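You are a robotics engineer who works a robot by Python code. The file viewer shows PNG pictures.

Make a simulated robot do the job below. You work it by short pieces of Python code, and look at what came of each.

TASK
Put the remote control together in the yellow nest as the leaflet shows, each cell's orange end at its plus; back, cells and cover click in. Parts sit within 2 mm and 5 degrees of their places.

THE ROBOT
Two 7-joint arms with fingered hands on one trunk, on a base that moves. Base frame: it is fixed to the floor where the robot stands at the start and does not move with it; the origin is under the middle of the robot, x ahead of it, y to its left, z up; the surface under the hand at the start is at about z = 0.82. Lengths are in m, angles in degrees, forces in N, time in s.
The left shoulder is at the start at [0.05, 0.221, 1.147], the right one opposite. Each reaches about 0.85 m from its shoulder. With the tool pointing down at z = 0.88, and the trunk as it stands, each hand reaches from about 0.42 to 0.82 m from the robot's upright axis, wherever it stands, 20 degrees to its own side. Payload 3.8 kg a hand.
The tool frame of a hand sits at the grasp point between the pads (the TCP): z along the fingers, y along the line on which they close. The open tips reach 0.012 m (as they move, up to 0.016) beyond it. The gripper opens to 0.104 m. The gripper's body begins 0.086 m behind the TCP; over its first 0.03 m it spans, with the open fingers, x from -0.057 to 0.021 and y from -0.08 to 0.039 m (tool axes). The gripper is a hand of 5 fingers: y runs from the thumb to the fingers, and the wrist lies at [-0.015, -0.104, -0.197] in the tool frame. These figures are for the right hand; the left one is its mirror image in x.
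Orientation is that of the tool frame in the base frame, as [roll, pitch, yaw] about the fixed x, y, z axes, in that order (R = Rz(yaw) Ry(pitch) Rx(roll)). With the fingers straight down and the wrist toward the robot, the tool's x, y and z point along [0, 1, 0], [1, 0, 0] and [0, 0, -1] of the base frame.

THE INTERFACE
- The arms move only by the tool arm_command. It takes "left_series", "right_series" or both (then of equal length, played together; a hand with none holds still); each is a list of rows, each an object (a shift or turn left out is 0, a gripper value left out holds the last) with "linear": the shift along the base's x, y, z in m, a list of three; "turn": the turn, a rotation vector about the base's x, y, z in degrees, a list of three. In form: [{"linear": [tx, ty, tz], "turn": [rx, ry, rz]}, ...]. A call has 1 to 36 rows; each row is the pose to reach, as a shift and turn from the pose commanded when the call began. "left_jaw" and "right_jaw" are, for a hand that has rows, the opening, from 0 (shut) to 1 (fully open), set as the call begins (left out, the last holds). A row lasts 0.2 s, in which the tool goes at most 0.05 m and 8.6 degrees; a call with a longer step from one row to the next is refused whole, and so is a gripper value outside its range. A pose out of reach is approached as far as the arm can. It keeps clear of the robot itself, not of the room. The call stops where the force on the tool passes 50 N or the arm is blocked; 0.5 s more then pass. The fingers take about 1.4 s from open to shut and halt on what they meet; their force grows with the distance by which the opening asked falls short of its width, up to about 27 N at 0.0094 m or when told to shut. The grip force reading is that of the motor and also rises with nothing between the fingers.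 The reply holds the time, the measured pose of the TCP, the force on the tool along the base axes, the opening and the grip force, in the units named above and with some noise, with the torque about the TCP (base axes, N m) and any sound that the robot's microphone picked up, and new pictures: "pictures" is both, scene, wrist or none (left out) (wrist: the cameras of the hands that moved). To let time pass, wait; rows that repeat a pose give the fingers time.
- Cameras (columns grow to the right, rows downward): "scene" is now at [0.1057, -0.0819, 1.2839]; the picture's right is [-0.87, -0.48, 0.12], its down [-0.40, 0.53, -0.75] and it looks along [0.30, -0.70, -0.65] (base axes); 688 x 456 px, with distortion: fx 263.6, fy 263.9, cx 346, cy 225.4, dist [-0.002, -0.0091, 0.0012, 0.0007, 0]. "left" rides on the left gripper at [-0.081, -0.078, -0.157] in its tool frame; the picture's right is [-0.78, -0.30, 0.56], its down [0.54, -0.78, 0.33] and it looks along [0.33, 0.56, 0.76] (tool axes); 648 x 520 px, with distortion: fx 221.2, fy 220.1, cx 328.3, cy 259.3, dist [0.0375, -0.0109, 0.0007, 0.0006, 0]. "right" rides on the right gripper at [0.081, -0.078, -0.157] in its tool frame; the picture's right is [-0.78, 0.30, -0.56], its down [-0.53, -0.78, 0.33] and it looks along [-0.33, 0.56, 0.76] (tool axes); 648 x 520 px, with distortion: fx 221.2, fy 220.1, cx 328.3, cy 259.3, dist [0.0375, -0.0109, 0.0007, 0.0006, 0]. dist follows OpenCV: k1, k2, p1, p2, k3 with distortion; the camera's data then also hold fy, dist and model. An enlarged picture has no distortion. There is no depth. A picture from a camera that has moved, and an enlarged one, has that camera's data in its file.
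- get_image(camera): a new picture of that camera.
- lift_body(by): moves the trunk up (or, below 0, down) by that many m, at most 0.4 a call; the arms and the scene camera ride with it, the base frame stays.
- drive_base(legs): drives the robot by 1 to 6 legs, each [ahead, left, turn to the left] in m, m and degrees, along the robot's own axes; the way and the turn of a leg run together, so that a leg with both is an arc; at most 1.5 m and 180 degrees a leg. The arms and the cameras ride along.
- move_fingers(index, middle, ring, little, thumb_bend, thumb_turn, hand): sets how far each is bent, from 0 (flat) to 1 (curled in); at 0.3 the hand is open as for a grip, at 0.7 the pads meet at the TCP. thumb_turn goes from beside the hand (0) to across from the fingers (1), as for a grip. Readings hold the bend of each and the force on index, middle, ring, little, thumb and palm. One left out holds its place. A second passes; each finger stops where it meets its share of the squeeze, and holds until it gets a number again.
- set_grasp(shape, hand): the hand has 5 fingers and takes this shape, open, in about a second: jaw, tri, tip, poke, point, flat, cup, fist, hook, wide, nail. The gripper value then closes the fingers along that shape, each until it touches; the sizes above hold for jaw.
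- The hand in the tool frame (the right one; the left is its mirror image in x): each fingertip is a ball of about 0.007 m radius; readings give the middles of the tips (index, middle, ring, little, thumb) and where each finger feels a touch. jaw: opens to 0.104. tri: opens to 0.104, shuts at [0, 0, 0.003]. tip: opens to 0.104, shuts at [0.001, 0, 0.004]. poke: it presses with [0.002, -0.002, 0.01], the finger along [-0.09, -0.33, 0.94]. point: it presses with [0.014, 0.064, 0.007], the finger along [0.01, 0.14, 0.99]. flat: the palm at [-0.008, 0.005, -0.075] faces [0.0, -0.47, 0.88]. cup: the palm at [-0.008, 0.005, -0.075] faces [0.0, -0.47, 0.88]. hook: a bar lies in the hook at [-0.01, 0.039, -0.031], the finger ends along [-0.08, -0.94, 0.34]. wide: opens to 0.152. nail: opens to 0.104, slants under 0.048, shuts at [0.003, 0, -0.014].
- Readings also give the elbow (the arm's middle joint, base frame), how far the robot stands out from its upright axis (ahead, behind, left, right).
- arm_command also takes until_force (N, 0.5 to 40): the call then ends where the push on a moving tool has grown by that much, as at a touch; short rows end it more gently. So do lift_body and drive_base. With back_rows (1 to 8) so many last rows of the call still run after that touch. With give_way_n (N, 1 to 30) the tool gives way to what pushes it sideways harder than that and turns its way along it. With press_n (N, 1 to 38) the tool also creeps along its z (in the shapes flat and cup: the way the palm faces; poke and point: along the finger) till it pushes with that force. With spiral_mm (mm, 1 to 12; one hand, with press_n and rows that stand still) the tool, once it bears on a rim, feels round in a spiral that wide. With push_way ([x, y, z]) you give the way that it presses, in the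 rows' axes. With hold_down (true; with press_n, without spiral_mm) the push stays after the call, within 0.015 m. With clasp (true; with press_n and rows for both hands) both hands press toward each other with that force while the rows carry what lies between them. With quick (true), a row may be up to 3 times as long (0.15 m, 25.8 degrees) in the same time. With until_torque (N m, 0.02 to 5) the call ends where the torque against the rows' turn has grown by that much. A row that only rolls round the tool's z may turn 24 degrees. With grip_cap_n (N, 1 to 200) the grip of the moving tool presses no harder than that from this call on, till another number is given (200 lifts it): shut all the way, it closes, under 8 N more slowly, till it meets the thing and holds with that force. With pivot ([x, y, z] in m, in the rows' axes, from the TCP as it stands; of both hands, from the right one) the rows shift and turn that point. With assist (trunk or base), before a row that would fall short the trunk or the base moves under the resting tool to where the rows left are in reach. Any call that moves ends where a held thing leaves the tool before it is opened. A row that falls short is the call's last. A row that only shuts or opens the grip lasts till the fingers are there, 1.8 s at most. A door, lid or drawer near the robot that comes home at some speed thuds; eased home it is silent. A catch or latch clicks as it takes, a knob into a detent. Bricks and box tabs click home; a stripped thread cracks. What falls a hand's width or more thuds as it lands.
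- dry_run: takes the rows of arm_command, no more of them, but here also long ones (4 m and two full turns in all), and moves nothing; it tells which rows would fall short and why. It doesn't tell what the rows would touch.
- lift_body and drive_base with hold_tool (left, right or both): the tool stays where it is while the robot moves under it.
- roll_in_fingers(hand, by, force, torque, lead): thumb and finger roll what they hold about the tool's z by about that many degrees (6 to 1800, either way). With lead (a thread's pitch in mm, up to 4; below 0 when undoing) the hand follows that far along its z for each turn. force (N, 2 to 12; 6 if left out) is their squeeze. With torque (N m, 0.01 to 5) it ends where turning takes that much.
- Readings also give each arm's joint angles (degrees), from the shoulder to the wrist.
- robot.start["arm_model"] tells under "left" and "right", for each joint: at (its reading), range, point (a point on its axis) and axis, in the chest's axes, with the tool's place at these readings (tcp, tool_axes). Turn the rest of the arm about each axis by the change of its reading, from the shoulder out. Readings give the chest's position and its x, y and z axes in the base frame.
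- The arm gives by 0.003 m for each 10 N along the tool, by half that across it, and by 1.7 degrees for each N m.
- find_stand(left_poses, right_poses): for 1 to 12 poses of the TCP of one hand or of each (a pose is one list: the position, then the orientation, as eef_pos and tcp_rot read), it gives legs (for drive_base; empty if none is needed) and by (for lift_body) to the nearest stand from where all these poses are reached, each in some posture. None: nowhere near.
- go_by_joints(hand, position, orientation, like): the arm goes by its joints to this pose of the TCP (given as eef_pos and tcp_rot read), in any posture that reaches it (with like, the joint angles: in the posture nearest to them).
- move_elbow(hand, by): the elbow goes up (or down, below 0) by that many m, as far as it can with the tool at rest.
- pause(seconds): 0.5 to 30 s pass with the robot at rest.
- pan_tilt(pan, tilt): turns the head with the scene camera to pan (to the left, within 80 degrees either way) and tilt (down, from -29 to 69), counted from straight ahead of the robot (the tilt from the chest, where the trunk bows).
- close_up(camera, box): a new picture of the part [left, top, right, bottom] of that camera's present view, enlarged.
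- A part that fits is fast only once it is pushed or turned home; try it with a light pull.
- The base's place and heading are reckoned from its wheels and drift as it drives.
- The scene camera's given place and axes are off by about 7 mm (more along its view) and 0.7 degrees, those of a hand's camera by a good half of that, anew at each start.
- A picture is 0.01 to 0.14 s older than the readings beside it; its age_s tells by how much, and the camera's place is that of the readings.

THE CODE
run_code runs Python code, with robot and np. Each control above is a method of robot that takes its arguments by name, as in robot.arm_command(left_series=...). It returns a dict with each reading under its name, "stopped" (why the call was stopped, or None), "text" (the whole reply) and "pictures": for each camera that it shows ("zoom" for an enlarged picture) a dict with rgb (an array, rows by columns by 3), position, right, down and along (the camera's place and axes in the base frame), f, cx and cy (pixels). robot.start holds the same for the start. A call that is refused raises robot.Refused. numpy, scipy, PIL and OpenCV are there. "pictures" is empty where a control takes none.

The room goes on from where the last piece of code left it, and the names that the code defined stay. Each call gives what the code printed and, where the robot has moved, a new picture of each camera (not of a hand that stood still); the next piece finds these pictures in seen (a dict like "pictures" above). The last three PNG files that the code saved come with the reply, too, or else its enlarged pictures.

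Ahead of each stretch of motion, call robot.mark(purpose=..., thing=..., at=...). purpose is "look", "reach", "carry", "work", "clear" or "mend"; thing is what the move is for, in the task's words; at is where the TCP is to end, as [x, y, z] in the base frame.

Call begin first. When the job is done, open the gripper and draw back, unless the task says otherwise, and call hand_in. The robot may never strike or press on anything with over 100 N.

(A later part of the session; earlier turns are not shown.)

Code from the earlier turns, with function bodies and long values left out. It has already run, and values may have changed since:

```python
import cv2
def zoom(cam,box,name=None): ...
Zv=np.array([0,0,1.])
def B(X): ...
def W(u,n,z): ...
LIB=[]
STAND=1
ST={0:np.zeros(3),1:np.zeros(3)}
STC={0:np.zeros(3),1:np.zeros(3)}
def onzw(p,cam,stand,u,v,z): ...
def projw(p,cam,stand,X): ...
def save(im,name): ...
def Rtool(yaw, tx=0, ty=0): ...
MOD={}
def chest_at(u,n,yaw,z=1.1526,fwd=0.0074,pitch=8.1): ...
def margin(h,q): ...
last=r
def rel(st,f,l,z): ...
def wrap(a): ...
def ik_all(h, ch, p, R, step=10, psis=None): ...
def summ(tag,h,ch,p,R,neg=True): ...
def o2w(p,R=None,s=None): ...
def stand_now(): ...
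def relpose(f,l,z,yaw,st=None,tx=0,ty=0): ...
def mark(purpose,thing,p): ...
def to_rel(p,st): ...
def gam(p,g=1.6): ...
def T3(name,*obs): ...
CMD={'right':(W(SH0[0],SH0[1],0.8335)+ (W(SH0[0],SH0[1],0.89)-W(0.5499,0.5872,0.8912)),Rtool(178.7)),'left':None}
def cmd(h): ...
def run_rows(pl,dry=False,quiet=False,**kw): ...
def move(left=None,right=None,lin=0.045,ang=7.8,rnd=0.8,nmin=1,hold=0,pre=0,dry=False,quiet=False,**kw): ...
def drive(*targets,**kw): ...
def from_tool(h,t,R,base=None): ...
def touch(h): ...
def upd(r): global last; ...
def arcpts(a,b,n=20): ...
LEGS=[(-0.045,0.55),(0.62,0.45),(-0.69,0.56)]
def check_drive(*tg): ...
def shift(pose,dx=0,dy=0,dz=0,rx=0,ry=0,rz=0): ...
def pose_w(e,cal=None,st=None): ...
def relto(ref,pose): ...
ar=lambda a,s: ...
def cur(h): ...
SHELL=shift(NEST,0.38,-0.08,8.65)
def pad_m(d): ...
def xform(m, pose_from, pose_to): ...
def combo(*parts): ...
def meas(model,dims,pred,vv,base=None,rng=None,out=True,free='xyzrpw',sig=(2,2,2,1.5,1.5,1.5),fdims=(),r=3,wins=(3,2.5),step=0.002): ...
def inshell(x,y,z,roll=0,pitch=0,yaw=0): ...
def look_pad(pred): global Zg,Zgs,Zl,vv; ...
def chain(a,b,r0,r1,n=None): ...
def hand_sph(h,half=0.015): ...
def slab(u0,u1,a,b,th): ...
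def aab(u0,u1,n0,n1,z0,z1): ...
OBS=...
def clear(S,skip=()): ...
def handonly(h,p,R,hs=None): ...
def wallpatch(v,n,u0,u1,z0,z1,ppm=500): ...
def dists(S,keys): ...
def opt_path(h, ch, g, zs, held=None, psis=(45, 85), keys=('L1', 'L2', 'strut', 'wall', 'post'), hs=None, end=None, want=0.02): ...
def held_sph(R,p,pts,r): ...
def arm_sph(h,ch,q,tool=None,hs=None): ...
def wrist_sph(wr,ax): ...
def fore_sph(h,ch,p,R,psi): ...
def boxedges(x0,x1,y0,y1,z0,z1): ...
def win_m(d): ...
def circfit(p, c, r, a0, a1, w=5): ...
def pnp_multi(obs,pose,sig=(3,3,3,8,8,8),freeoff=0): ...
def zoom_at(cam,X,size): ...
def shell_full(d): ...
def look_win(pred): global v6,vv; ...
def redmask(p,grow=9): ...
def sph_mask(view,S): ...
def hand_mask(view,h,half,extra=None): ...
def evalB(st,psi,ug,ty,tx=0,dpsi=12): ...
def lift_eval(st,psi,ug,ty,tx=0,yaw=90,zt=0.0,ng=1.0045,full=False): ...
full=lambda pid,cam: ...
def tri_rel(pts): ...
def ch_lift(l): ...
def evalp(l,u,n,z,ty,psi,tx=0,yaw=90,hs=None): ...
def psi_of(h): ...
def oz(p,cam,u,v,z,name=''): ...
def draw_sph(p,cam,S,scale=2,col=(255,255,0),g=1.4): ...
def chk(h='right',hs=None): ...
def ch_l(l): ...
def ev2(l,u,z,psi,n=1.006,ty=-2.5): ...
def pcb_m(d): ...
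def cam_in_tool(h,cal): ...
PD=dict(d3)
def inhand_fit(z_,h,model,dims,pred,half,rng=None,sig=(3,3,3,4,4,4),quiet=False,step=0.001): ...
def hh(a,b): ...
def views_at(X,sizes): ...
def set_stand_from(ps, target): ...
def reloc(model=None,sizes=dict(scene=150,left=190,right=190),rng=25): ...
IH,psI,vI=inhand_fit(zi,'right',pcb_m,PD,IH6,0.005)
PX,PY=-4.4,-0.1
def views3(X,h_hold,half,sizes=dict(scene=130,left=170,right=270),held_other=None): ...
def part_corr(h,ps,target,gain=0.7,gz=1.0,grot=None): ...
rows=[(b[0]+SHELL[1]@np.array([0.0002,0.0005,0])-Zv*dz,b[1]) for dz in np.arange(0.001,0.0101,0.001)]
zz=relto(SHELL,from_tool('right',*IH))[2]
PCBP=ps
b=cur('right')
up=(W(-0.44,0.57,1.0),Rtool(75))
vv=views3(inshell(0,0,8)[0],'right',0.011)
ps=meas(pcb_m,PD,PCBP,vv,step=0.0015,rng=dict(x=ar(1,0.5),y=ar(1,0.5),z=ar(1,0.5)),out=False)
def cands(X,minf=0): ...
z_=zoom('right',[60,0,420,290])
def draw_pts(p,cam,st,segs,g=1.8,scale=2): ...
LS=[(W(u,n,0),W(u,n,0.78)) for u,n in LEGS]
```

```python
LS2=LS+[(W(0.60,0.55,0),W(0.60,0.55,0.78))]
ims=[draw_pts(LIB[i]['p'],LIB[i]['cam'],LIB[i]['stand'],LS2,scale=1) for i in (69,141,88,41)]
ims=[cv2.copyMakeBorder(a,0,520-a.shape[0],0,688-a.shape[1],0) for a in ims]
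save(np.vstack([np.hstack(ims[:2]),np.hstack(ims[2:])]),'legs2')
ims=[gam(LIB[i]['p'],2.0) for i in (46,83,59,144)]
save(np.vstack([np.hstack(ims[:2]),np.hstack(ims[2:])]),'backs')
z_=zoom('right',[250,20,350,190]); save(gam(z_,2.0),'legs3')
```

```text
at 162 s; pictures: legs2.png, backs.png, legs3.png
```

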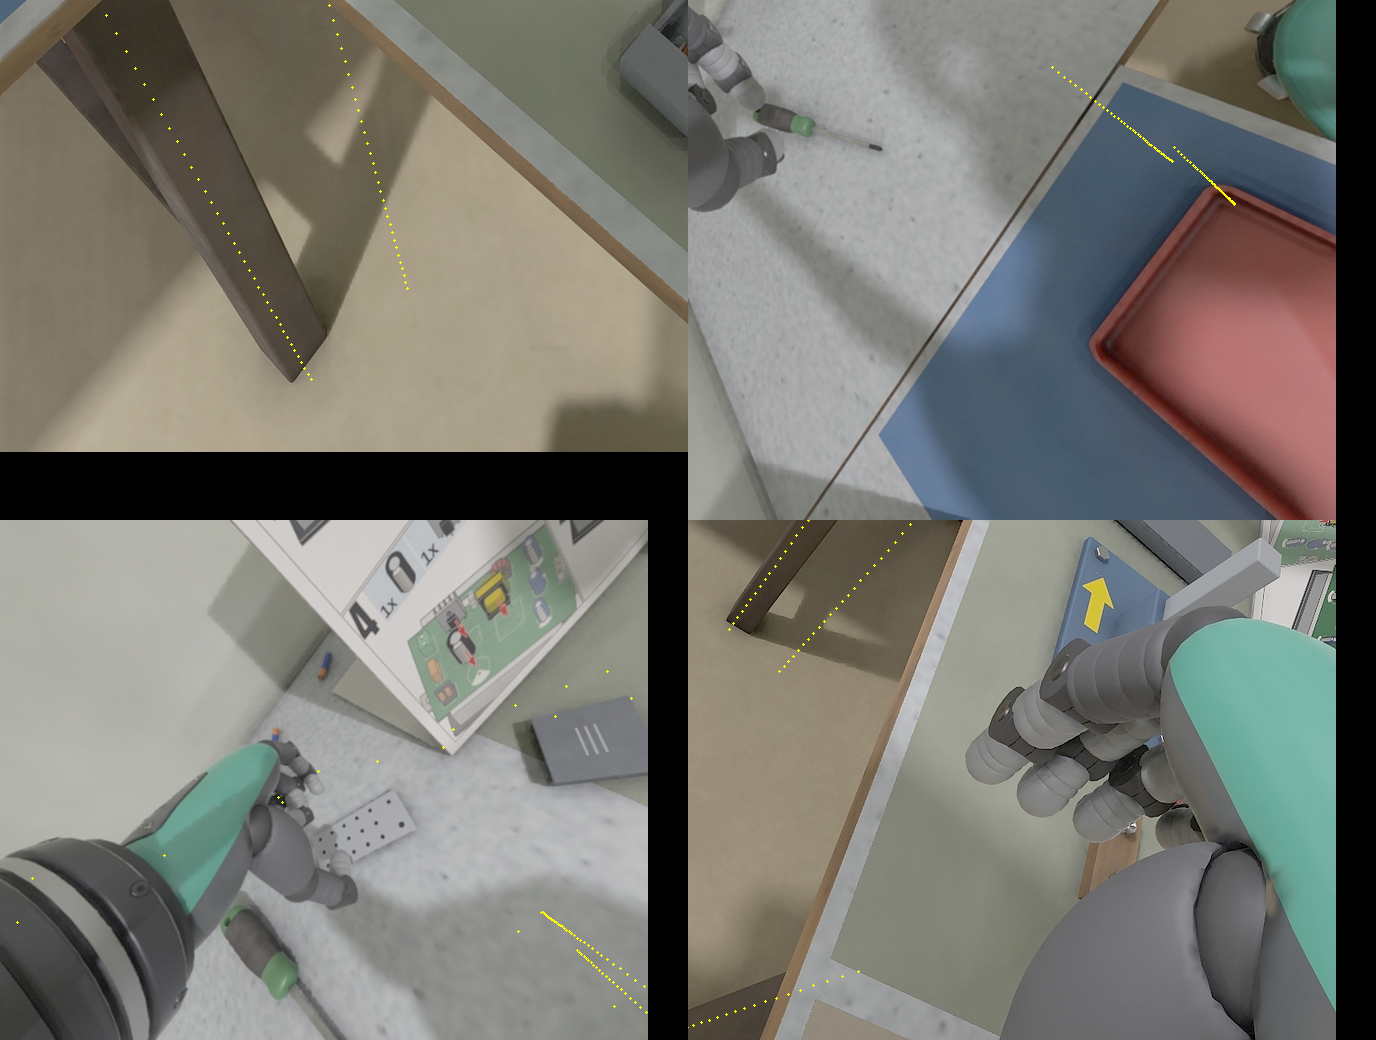

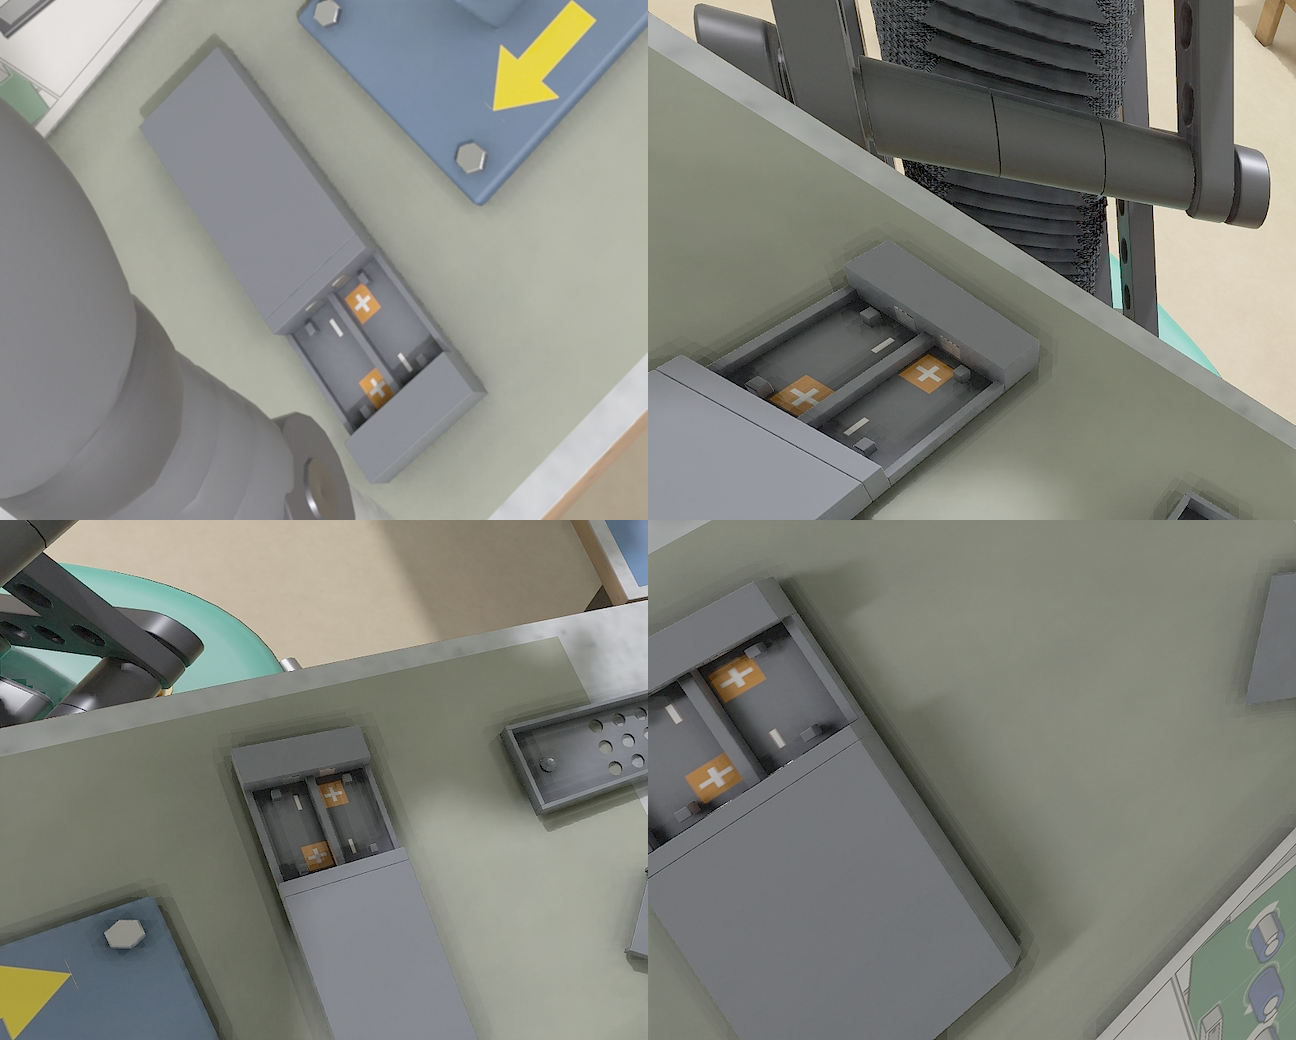

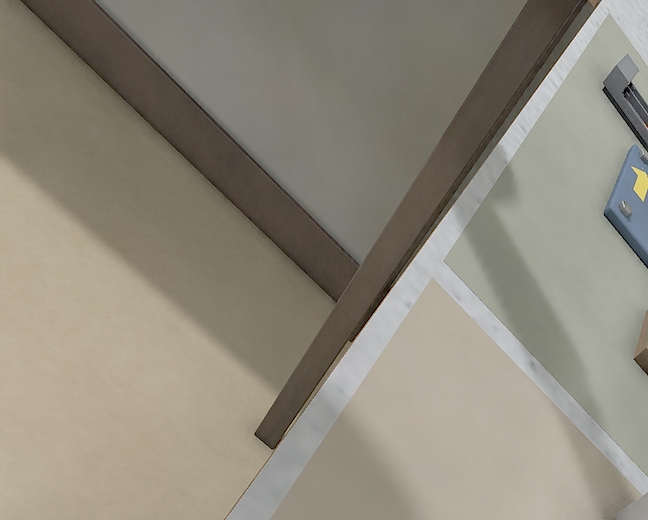

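```python
def V(i): e=LIB[i]; return (e['p'],e['cam'],e['stand'])
b=T3('knee L end',(*V(83),612,186),(*V(59),186,118))
def stand_pose(s,odo): 
    x,y,hd=odo; p=B(o2w([x,y,0],s=s)); return (p[0],p[1],hd+np.degrees(ST[s][2])+68.7)
print(STC)
s2=(*B(o2w(STC[2],s=2))[:2],41.0); print(s2, to_rel(W(*b),s2))
for uv in ((612,186),(52,28),(215,95),(540,175)): print(uv,np.round(to_rel(onzw(*V(83),*uv,b[2]),s2),3))
# present pictures: the knee from the right hand camera
p=robot.get_image(camera='right')['pictures']['right']; p2=robot.get_image(camera='left')['pictures']['left']
st=stand_now()
segs=[(W(*rel(st,0.15,-0.12,b[2])),W(*rel(st,0.15,0.12,b[2])))]
an=np.linspace(0,2*np.pi,25)
for f,l,r_ in [(0.17,0.27,0.08),(0.17,-0.27,0.08),(0,0,0.28),(-0.2,0.2,0.17),(-0.2,-0.2,0.17)]:
    P=[W(*rel(st,f+r_*np.cos(a),l+r_*np.sin(a),0.12)) for a in an]; segs+=[(P[k],P[k]) for k in range(24)]
save(draw_pts(p,'right',STAND,segs),'a'); save(draw_pts(p2,'left',STAND,segs),'b')
```

```text
knee L end [385.5 467.9 856. ] [44.5, 44.5]
{0: array([0., 0., 0.]), 1: array([0., 0., 0.]), 2: array([ 0.2828, -0.1768,  0.    ]), 3: array([-0.3146, -0.2348,  0.    ]), 4: array([ 0.3847, -0.0957,  0.    ]), 5: array([-0.2978, -0.2436,  0.    ])}
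(np.float64(0.20199498225196866), np.float64(0.26501695109932805), 41.0) (np.float64(0.27354165320628765), np.float64(0.005402692507944146), np.float64(0.8560260512928326))
(612, 186) [0.267 0.055 0.856]
(52, 28) [ 0.256 -0.103  0.856]
(215, 95) [ 0.267 -0.071  0.856]
(540, 175) [0.27  0.024 0.856]
at 162 s; pictures: a.png, b.png
```

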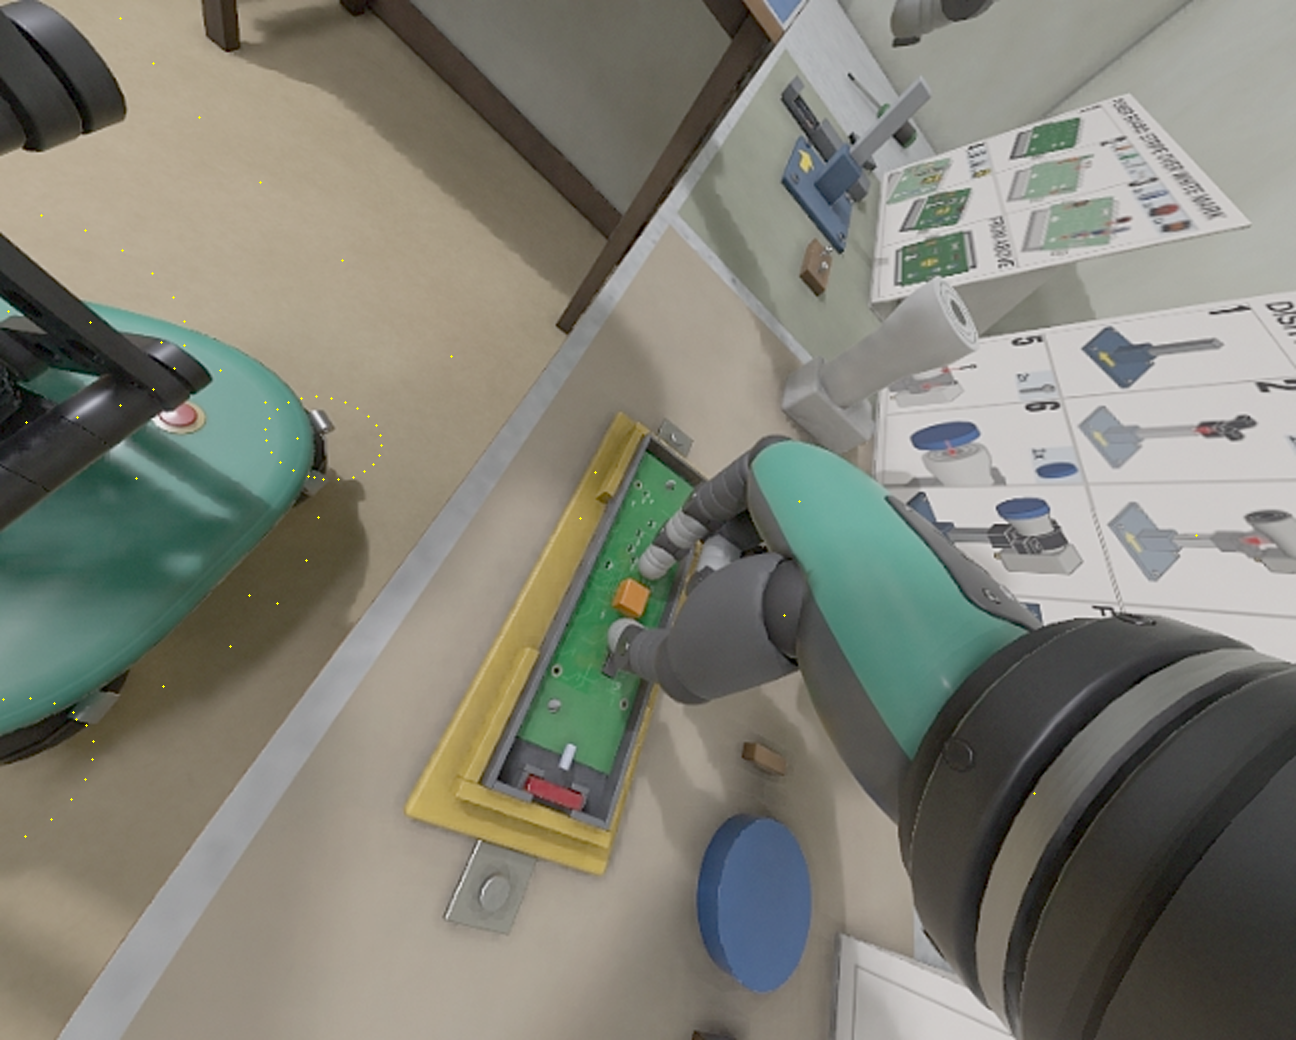

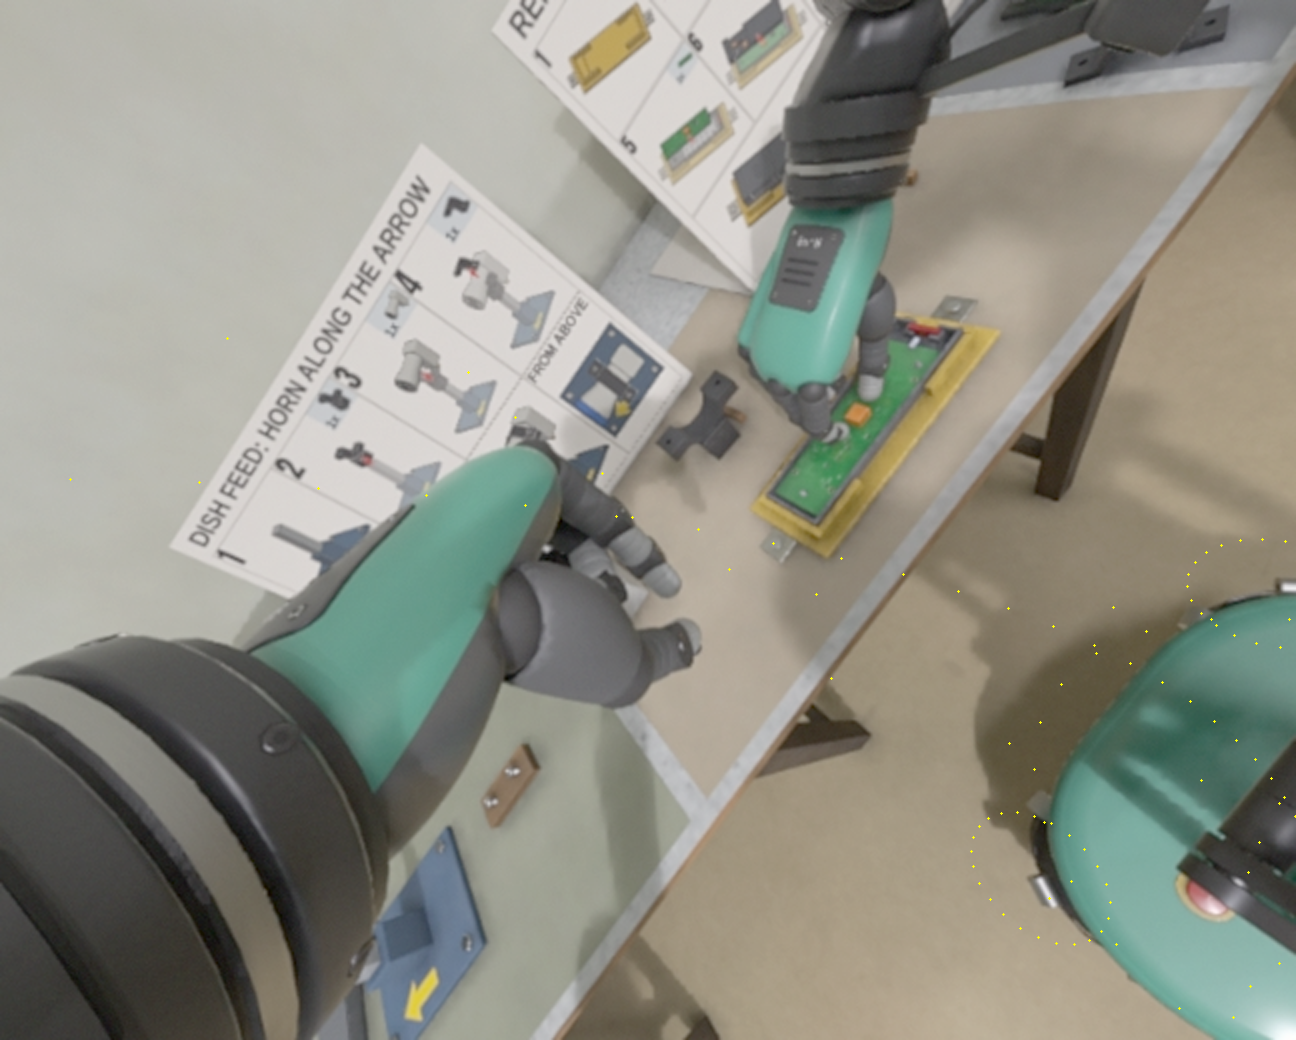

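```python
zr=zoom('right',[0,140,200,300]); zl=zoom('left',[490,360,648,487]); zr2=zoom('right',[0,280,160,408]); zl2=zoom('left',[520,270,648,373])
ims=[gam(a,1.8) for a in (zr,zl,zr2,zl2)]
ims=[cv2.copyMakeBorder(a,0,520-a.shape[0],0,648-a.shape[1],0) for a in ims]
save(np.vstack([np.hstack(ims[:2]),np.hstack(ims[2:])]),'knee')
```

```text
at 162 s; pictures: knee.png
```

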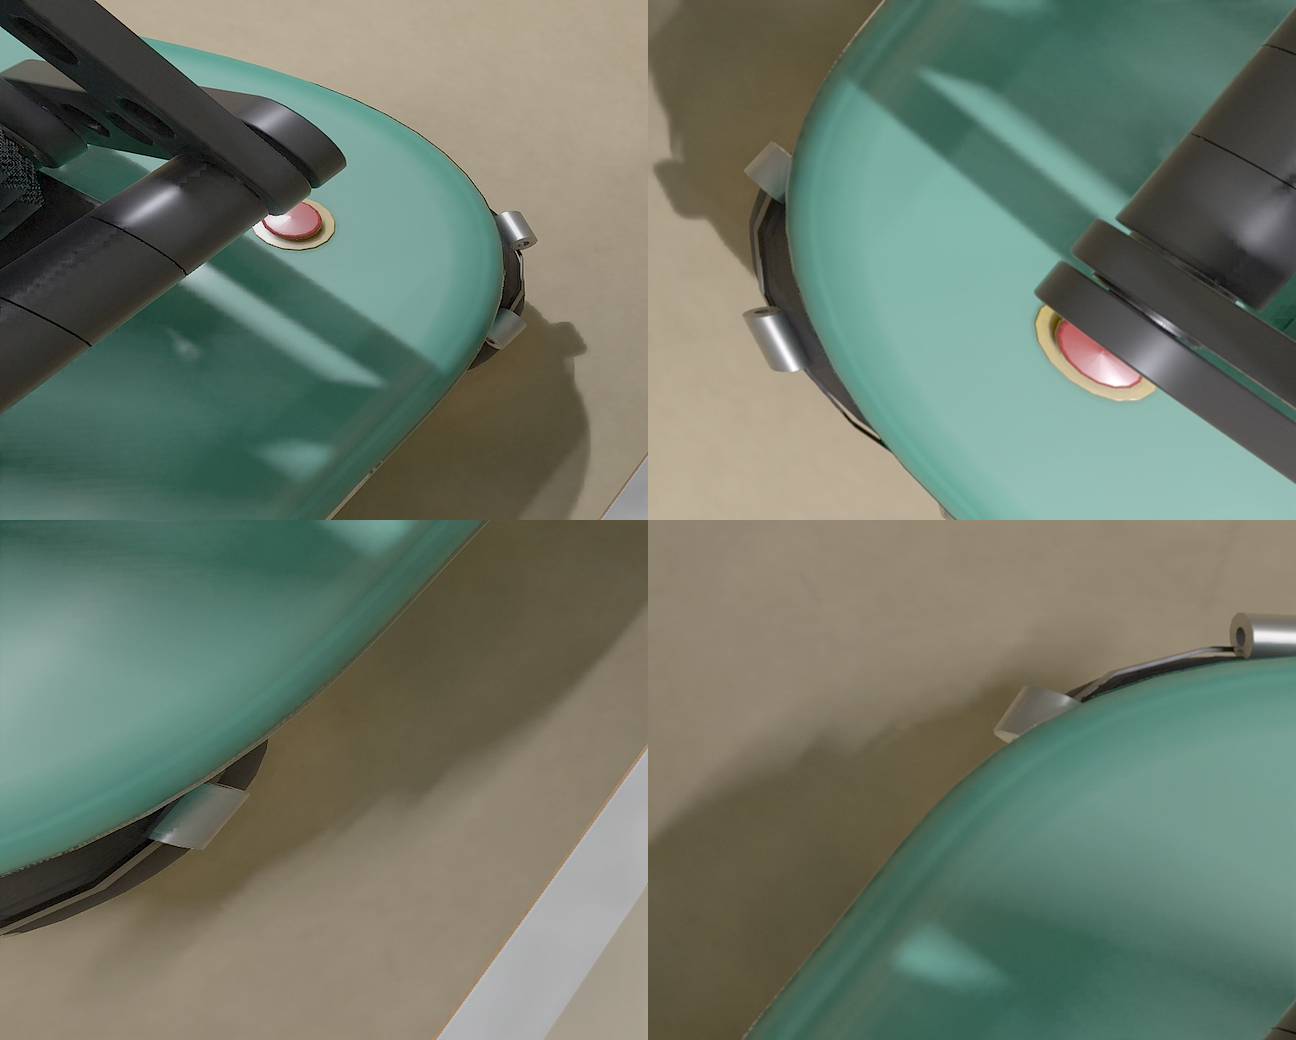

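```python
st=stand_now(); VR=(zr,'right',STAND); VL=(zl,'left',STAND); VR2=(zr2,'right',STAND); VL2=(zl2,'left',STAND)
for nm,o in (('roller1',((*VR,518,228),(*VL,774-648,340))),('roller2',((*VR,507,328),(*VL,767-648,168))),('rollerR',((*VR2,205,817-520),(*VL2,1030-648,712-520))),
             ('knee cap',((*VR,300,140),(*VL,1095-648,318))),('knee tip',((*VR,345,163),(*VL,1036-648,296))),('button',((*VR,291,221),(*VL,1103-648,352)))):
    b=T3(nm,*o); print('    rel',np.round(to_rel(W(*b),st),3))
for uv in ((330,519),(400,445),(470,365),(502,280),(490,210),(430,133),(320,83),(150,37)):
    print(uv,[np.round(to_rel(onzw(*VR,*uv,z),st)[:2],3) for z in (0.12,0.2)])
print(last['stands out'])
```

```text
roller1 [-83.1 264.6 161.2] [0.1, 0.1]
    rel [0.16  0.274 0.161]
roller2 [-179.2  322.7  160.3] [1.4, 1.4]
    rel [0.217 0.177 0.16 ]
rollerR [-533.4  330.3  167.4] [0.8, 0.8]
    rel [ 0.218 -0.177  0.167]
knee cap [-239.1  245.2  464. ] [1.9, 1.9]
    rel [0.138 0.119 0.464]
knee tip [-230.   257.8  444.6] [0.6, 0.6]
    rel [0.151 0.128 0.445]
button [-222.4  184.2  261.1] [0.2, 0.2]
    rel [0.077 0.137 0.261]
(330, 519) [array([ 0.209, -0.034]), array([ 0.226, -0.04 ])]
(400, 445) [array([0.209, 0.044]), array([0.226, 0.031])]
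(470, 365) [array([0.205, 0.139]), array([0.223, 0.117])]
(502, 280) [array([0.172, 0.232]), array([0.193, 0.203])]
(490, 210) [array([0.118, 0.294]), array([0.144, 0.259])]
(430, 133) [array([0.03 , 0.334]), array([0.063, 0.295])]
(320, 83) [array([-0.062,  0.318]), array([-0.02,  0.28])]
(150, 37) [array([-0.163,  0.269]), array([-0.112,  0.236])]
[0.55, 0.375, 0.507, 0.444]
at 162 s; pictures: none, as the robot has not moved
```

```python
half=[(0.24,0),(0.24,0.195),(0.18,0.30),(0.06,0.335),(-0.05,0.325),(-0.17,0.275),(-0.31,0.18),(-0.38,0.09),(-0.38,0)]
BP=np.array(half+[(f,-l) for f,l in half[-2:0:-1]])
def base_clear(st):
    a=np.radians(st[2]); best=9
    for u,n in LEGS:
        du,dn=u-st[0],n-st[1]; q=(du*np.sin(a)+dn*np.cos(a),du*np.cos(a)-dn*np.sin(a))
        best=min(best,-cv2.pointPolygonTest(BP.astype(np.float32),(float(q[0]),float(q[1])),True)-0.032)
    for f,l in ((0.08,0.13),(0.08,-0.13),(-0.17,0.13),(-0.17,-0.13)):
        u,n,_=rel(st,f,l,0); best=min(best,0.505-n,0.57-u)
    return best
print([round(base_clear(s),3) for s in ((0.202,0.265,41),(0.322,0.228,61.5),(-0.36,0.11,1))])
OBS.pop('strut',None)
for k,u in (('rib1',0.232),('rib2',0.458)): OBS[k]=(np.array([u,0.89,0.93]),np.eye(3),np.array([0.004,0.05,0.11]))
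OBS['L1base']=(np.array([0.3445,0.855,0.821]),np.eye(3),np.array([0.2105,0.096,0.002]))
OBS['L4']=(np.array([0.905,0.16,0.952]),np.array([[0,1,0],[0.5,0,0.866],[0.866,0,-0.5]]),np.array([0.26,0.155,0.02]))
OBS['wall2']=(np.array([1.35,0.5,1.0]),np.eye(3),np.array([0.2,2,1]))
STS=[(u,n,h) for u in np.arange(0.1,0.42,0.02) for n in np.arange(0.2,0.36,0.02) for h in range(-60,121,10) if base_clear((u,n,h))>0.02]
print(len(STS))
def shoulder(h,st,l=0): 
    c=chest_at(*st); return c[0]+c[1]@MOD[h]['pt'][1]
for h in ('left','right'):
    for nm,w in (('cell1',W(0.70,0.92,1.02)),('cell2',W(0.61,0.93,1.02))):
        o=sorted((round(np.linalg.norm(shoulder(h,s)-w),3),tuple(np.round(s,2).tolist()),B(shoulder(h,s)).round(2)[:2].tolist()) for s in STS)
        print(h,nm,o[:5])
```

```text
[0.007, 0.096, 0.202]
1005
left cell1 [(np.float64(0.518), (0.26, 0.34, -40.0), [0.4, 0.52]), (np.float64(0.53), (0.24, 0.34, -40.0), [0.38, 0.52]), (np.float64(0.534), (0.24, 0.34, -30.0), [0.41, 0.49]), (np.float64(0.534), (0.26, 0.32, -40.0), [0.4, 0.5]), (np.float64(0.537), (0.26, 0.32, -50.0), [0.37, 0.52])]
left cell2 [(np.float64(0.48), (0.26, 0.34, -40.0), [0.4, 0.52]), (np.float64(0.489), (0.24, 0.34, -40.0), [0.38, 0.52]), (np.float64(0.494), (0.26, 0.32, -50.0), [0.37, 0.52]), (np.float64(0.497), (0.26, 0.32, -40.0), [0.4, 0.5]), (np.float64(0.499), (0.22, 0.34, -40.0), [0.36, 0.52])]
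right cell1 [(np.float64(0.506), (0.32, 0.34, 90.0), [0.37, 0.56]), (np.float64(0.516), (0.34, 0.34, 80.0), [0.35, 0.57]), (np.float64(0.52), (0.32, 0.32, 90.0), [0.37, 0.54]), (np.float64(0.529), (0.32, 0.34, 80.0), [0.33, 0.57]), (np.float64(0.53), (0.34, 0.32, 80.0), [0.35, 0.55])]
right cell2 [(np.float64(0.46), (0.32, 0.34, 90.0), [0.37, 0.56]), (np.float64(0.467), (0.34, 0.34, 80.0), [0.35, 0.57]), (np.float64(0.476), (0.32, 0.32, 90.0), [0.37, 0.54]), (np.float64(0.478), (0.32, 0.34, 80.0), [0.33, 0.57]), (np.float64(0.482), (0.34, 0.32, 80.0), [0.35, 0.55])]
at 162 s; pictures: none, as the robot has not moved
```

```python
C1=dict(c=(0.660,0.983),ax=-42.0); C2=dict(c=(0.524,0.997),ax=121.4)
KEYS=('L1','rib2','wall','L1base','L4','post')
OBS['table']=(np.array([0.0,0.78,0.7997]),np.eye(3),np.array([2,0.275,0.02]))
def grasp_pose(C,yaw,ty,tx=0,kind='side'):
    R=Rtool(yaw,tx,ty); zt={'side':-0.0145,'end':0.004}[kind]
    ball=W(*C['c'],0.8197+0.0088); return ball-R@np.array([0,0,zt]),R
def hs_for(h,kind):
    S=hand_sph(h,0.012 if kind=='side' else 0.028)
    if kind=='side': S[:,2]=np.where(S[:,2]>-0.036,-0.036+(S[:,2]+0.036)*0.55,S[:,2])
    return np.vstack([S,[[0.015 if h=='left' else -0.015,-0.104,-0.197,0.04]]])
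for nm,C in (('C1',C1),('C2',C2)):
  for h in ('left','right'):
    for kind,yaws in (('side',(C['ax']+90,C['ax']-90)),('end',(C['ax'],C['ax']+180))):
        hs=hs_for(h,kind)
        for yaw in yaws:
            row=[]
            for ty in (-50,-40,-30,-20,-10,0,10,20,30,40,50):
                p,R=grasp_pose(C,yaw,ty,0,kind); S=handonly(h,p,R,hs); up=S[S[:,2]>0.0]
                far=hs[:,2]<-0.034
                row.append(min(round(1000*dists(S,KEYS).min()),round(1000*dists(S[far],('table',)).min())+15))
            print(nm,h,kind,'yaw',round(wrap(yaw)),row)
```

```text
C1 left side yaw 48 [-9, 0, 8, 17, 20, 5, 7, 27, 16, 6, -1]
C1 left side yaw -132 [-130, -114, -96, -75, -53, -30, -6, 17, 29, 26, 23]
C1 left end yaw -42 [-4, 0, 6, 13, 21, 30, 40, 40, 24, 12, 4]
C1 left end yaw 138 [-27, -5, 15, -7, -29, -50, -69, -86, -100, -110, -123]
C1 right side yaw 48 [23, 26, 29, 21, 6, 7, 21, 14, 8, 0, -9]
C1 right side yaw -132 [-115, -108, -98, -85, -69, -50, -29, -7, 8, 0, -9]
C1 right end yaw -42 [9, 16, 26, 36, 41, 45, 44, 35, 24, 14, 3]
C1 right end yaw 138 [-18, -10, 2, 10, -13, -36, -60, -82, -102, -120, -136]
C2 left side yaw -149 [-130, -119, -106, -92, -76, -60, -43, -27, -11, 3, 6]
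C2 left side yaw 31 [-9, -15, -36, -38, -30, -19, -41, -16, 5, 17, 13]
C2 left end yaw 121 [-21, -20, -20, -11, -34, -61, -85, -106, -124, -138, -147]
C2 left end yaw -59 [-48, -29, -19, -9, 2, -11, -23, -16, -27, -26, -25]
C2 right side yaw -149 [-120, -107, -95, -85, -74, -61, -46, -31, -15, -6, -9]
C2 right side yaw 31 [-13, -34, -38, -30, -19, -43, -16, -13, -14, -18, -9]
C2 right end yaw 121 [-19, -16, 1, 20, 0, -30, -60, -88, -114, -137, -157]
C2 right end yaw -59 [-58, -49, -36, -18, 3, 20, -4, -25, -28, -24, -27]
at 162 s; pictures: none, as the robot has not moved
```

```python
hs=hs_for('left','end')[:-1]
def full_eval(h,st,p,R,hs,psis=(40,60,80,100,120),l=0.005):
    c=chest_at(*st,z=1.1526+l); out=[]
    for psi,q in ik_all(h,c,p,R,psis=psis):
        if q[5]<0:
            A_=arm_sph(h,c,q,(p,R),hs); out.append((psi,round(margin(h,q).min()),round(q[3]),*[round(1000*dists(A_[k],KEYS).min()) for k in ('hand','wrist','fore')]))
    return out
for dy in (0,-4,-7):
  for tx in (0,-2,2):
    print('dyaw',dy,'tx',tx,[round(1000*dists(handonly('left',*grasp_pose(C2,-58.6+dy,ty,tx,'end'),hs),KEYS).min()) for ty in (-16,-14,-12,-10,-8,-6,-4)])
for stB in ((0.25,0.30,-20),(0.25,0.30,-25),(0.25,0.31,-30)):
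    print(stB,round(base_clear(stB),3))
    print('  C1',full_eval('left',stB,*grasp_pose(C1,-42,0,0,'end'),hs))
    print('  C2',full_eval('left',stB,*grasp_pose(C2,-62,-10,0,'end'),hs))
    for stA in ((0.28,0.13,0),(0.25,0.13,0),(0.25,0.14,-5)):
        print('   from',stA,round(min(base_clear(s) for s in arcpts(stA,stB)),3))
for stA in ((0.28,0.13,0),(0.25,0.13,0),(0.25,0.14,-5)):
    check_drive(stA); summ('back pick','right',chest_at(*stA),(0.368,0.632,0.835),Rtool(87))
```

```text
dyaw 0 tx 0 [-5, -3, 0, 2, 4, 0, -4]
dyaw 0 tx -2 [-4, -1, 1, 3, 6, 1, -3]
dyaw 0 tx 2 [-6, -4, -2, 0, 3, 0, -3]
dyaw -4 tx 0 [-6, -4, -1, 1, 4, 6, 1]
dyaw -4 tx -2 [-5, -2, 0, 3, 5, 7, 4]
dyaw -4 tx 2 [-7, -5, -2, 0, 2, 4, 0]
dyaw -7 tx 0 [-6, -4, -2, 1, 3, 6, 6]
dyaw -7 tx -2 [-5, -3, 0, 2, 5, 7, 9]
dyaw -7 tx 2 [-8, -5, -3, 0, 2, 5, 3]
(0.25, 0.3, -20) 0.036
  C1 [(40, 39, 47, 30, 127, 142), (60, 45, 47, 30, 127, 152), (80, 45, 47, 30, 127, 157), (100, 35, 47, 30, 126, 159), (120, 12, 47, 30, 124, 157)]
  C2 [(40, 22, 24, 1, 51, 38), (60, 22, 24, 1, 51, 44), (80, 22, 24, 1, 50, 48), (100, 22, 24, 1, 49, 49), (120, 7, 24, 1, 48, 47)]
   from (0.28, 0.13, 0) 0.03
   from (0.25, 0.13, 0) 0.034
   from (0.25, 0.14, -5) 0.036
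(0.25, 0.3, -25) 0.039
  C1 [(40, 37, 52, 30, 127, 141), (60, 45, 52, 30, 127, 152), (80, 50, 52, 30, 127, 158), (100, 35, 52, 30, 126, 159), (120, 11, 52, 30, 123, 158)]
  C2 [(40, 27, 36, 1, 52, 42), (60, 33, 36, 1, 52, 51), (80, 34, 36, 1, 52, 56), (100, 28, 36, 1, 50, 58), (120, 7, 36, 1, 49, 55)]
   from (0.28, 0.13, 0) 0.031
   from (0.25, 0.13, 0) 0.039
   from (0.25, 0.14, -5) 0.039
(0.25, 0.31, -30) 0.035
  C1 [(40, 35, 58, 30, 127, 138), (60, 44, 58, 30, 128, 152), (80, 51, 58, 30, 127, 158), (100, 28, 58, 30, 126, 160), (120, 13, 58, 30, 123, 159)]
  C2 [(40, 25, 49, 1, 54, 45), (60, 33, 49, 1, 54, 57), (80, 40, 49, 1, 53, 64), (100, 30, 49, 1, 51, 65), (120, 9, 49, 1, 49, 61)]
   from (0.28, 0.13, 0) 0.03
   from (0.25, 0.13, 0) 0.035
   from (0.25, 0.14, -5) 0.035
(0.28, 0.13, 0) clear 0.109
back pick psi -10 130 best 80 [ 81.  18. -86.  78.  95. -54. -35.] m 41.0 elbow [-0.    0.45  1.07]
(0.25, 0.13, 0) clear 0.124
back pick psi -10 130 best 80 [ 82.  13. -86.  73.  94. -53. -34.] m 36.0 elbow [-0.01  0.46  1.07]
(0.25, 0.14, -5) clear 0.104
back pick psi 0 130 best 80 [ 82.   6. -88.  70.  96. -53. -36.] m 29.0 elbow [-0.    0.45  1.07]
at 162 s; pictures: none, as the robot has not moved
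```

```python
stA=(0.27,0.13,0); stB=(0.25,0.305,-27)
Rc=relpose(0.49,0.085,1.0,87); Lc=relpose(0.42,0.32,1.0,-25)
mark('clear','green board',Rc[0])
b=cmd('right')
pl=move(right=[(b[0]+Zv*0.05,b[1]),Rc],left=[Lc],dry=True)
print([round(1000*hh(handonly('right',*a),handonly('left',*b_))) for a,b_ in zip(pl['right'],pl['left'])],[round(1000*clear(handonly('right',*a),skip=('table',))[0]) for a in pl['right']])
r=run_rows(pl)
vv=views3(inshell(0,0,8)[0],'right',0.011,sizes=dict(scene=130,left=150,right=170))
ps=meas(pcb_m,PD,PCBP,vv,step=0.0015,rng=dict(x=ar(1,0.5),y=ar(1,0.5),z=ar(1,0.5)),out=False); PCBP=ps
save(gam(vv[0][0],1.4),'a')
zl=zoom('scene',[372,100,552,235]); save(cv2.resize(gam(zl,1.1),None,fx=2,fy=2,interpolation=cv2.INTER_CUBIC),'b')
```

```text
rows 6 every row is in reach
[140, 149, 155, 159, 161, 164] [162, 155, 135, 118, 106, 102]
t 163.9 stopped: None
  left [-0.0353  0.5227  1.0021] yaw -23.9 tilt [-0.1 -0. ] F [ 0.5 -0.  -0.2] w 0.0101 g 0.1 ff [0.0, 0.0, 0.0, 0.0, 0.0, 0.0] 
     q [10.1, 58.8, 22.1, 128.2, 74.5, -89.7, 2.7] elb [0.119 0.184 1.005]
  right [-0.2681  0.5994  1.    ] yaw 88.3 tilt [0.1 0.2] F [-0.9 -0.1 -0.5] w 0.0193 g 0.1 ff [0.1, 0.0, 0.0, 0.0, 0.1, 0.0] 
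     q [85.4, 17.3, -65.4, 84.6, 90.7, -75.4, -24.6] elb [-0.637  0.443  1.099]
  > left joints allow a turn about the tool's z of: [180.0, -70.0]
  > right joints allow a turn about the tool's z of: [180.0, -70.0]
fit [-367.   595.1  832.4] yaw -89.33 pitch(x end up) -0.3 roll(y side up) -0.4 {} n 744 inl 0.87 med 0.28
pred [-4.52  0.38  4.39 -0.2   0.06 -0.08] 
meas [-4.44  0.3   4.57 -0.36  0.29  0.07]
   w/o scene [-4.42  0.33  4.5  -0.49  0.25  0.04]
   w/o left [-4.41  0.25  4.82 -0.7   0.37  0.11]
   w/o right [-4.45  0.24  4.57 -0.01  0.32  0.11]
at 164 s; pictures: scene, right, left, a.png, b.png
```

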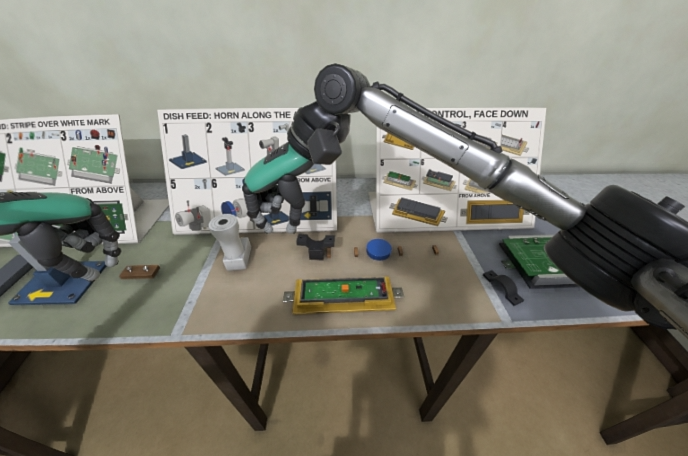

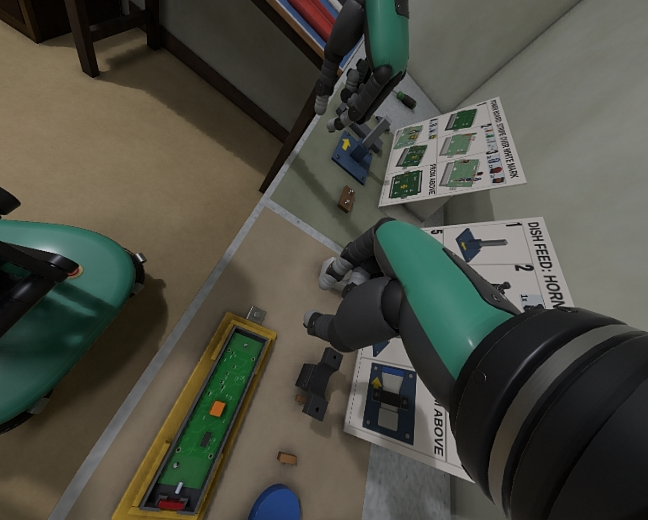

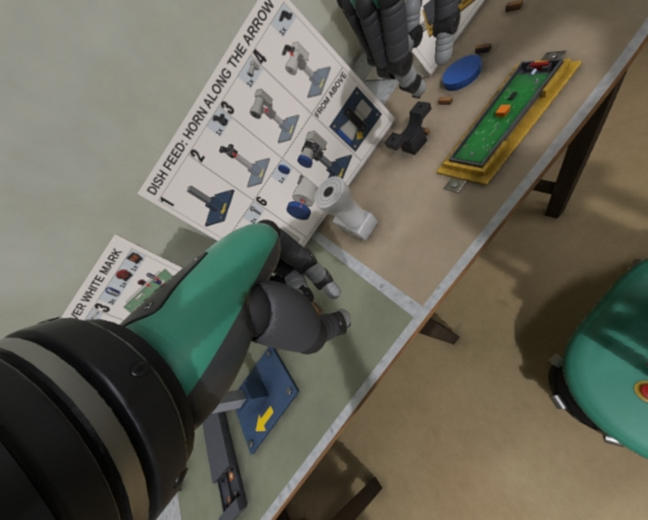

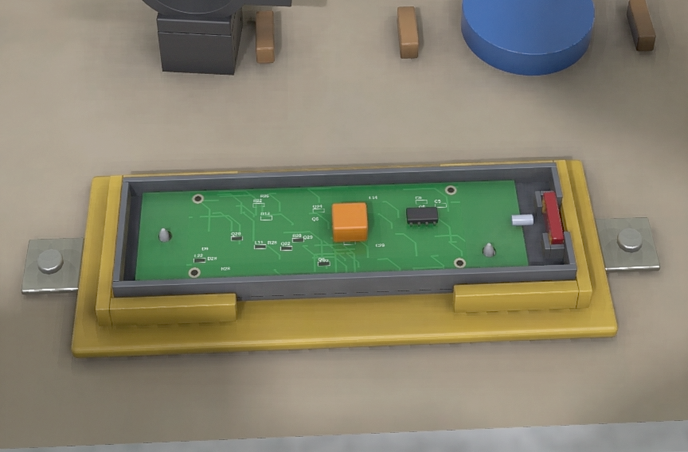

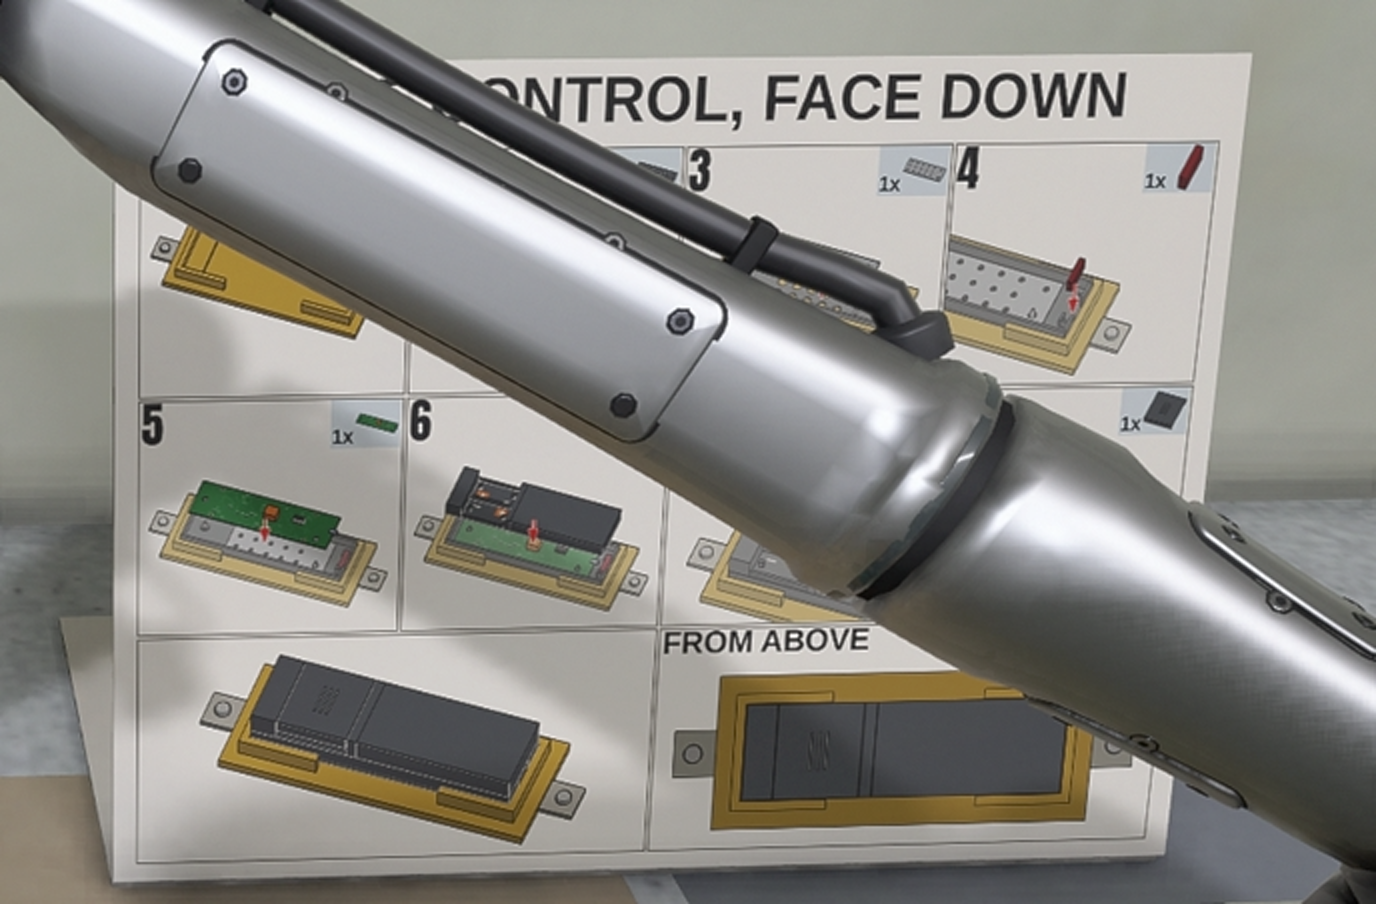

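```python
z6=zoom('scene',[424,156,460,183]); save(cv2.resize(gam(z6,1.5),None,fx=2,fy=2,interpolation=cv2.INTER_CUBIC),'p6')
mark('reach','back',W(0.368,0.632,0.835))
upd(robot.set_grasp(shape='tri',hand='right'))
check_drive(stA)
r=drive(stA)
```

```text
(0.27, 0.13, 0) clear 0.114
t 169.3 stopped: None
  left [0.5942 0.5494 1.0012] yaw -24.7 tilt [-0.1 -0. ] F [ 0.2 -0.1 -0.6] w 0.0101 g 0.1 ff [0.0, 0.1, 0.1, 0.1, 0.0, 0.0] 
     q [10.1, 58.8, 22.1, 128.2, 74.5, -89.7, 2.7] elb [0.752 0.211 1.006]
  right [0.3606 0.623  0.9997] yaw 87.5 tilt [0.1 0.1] F [ 0.1 -0.1  0. ] w 0.0986 g 0.1 ff [0.0, 0.1, 0.0, 0.0, 0.0, 0.0] 
     q [85.4, 17.3, -65.4, 84.6, 90.8, -75.4, -24.6] elb [-0.008  0.463  1.1  ]
stand [0.279 0.13  0.03 ] out [0.557, 0.375, 0.554, 0.357]
at 169 s; pictures: scene, right, left, p6.png
```

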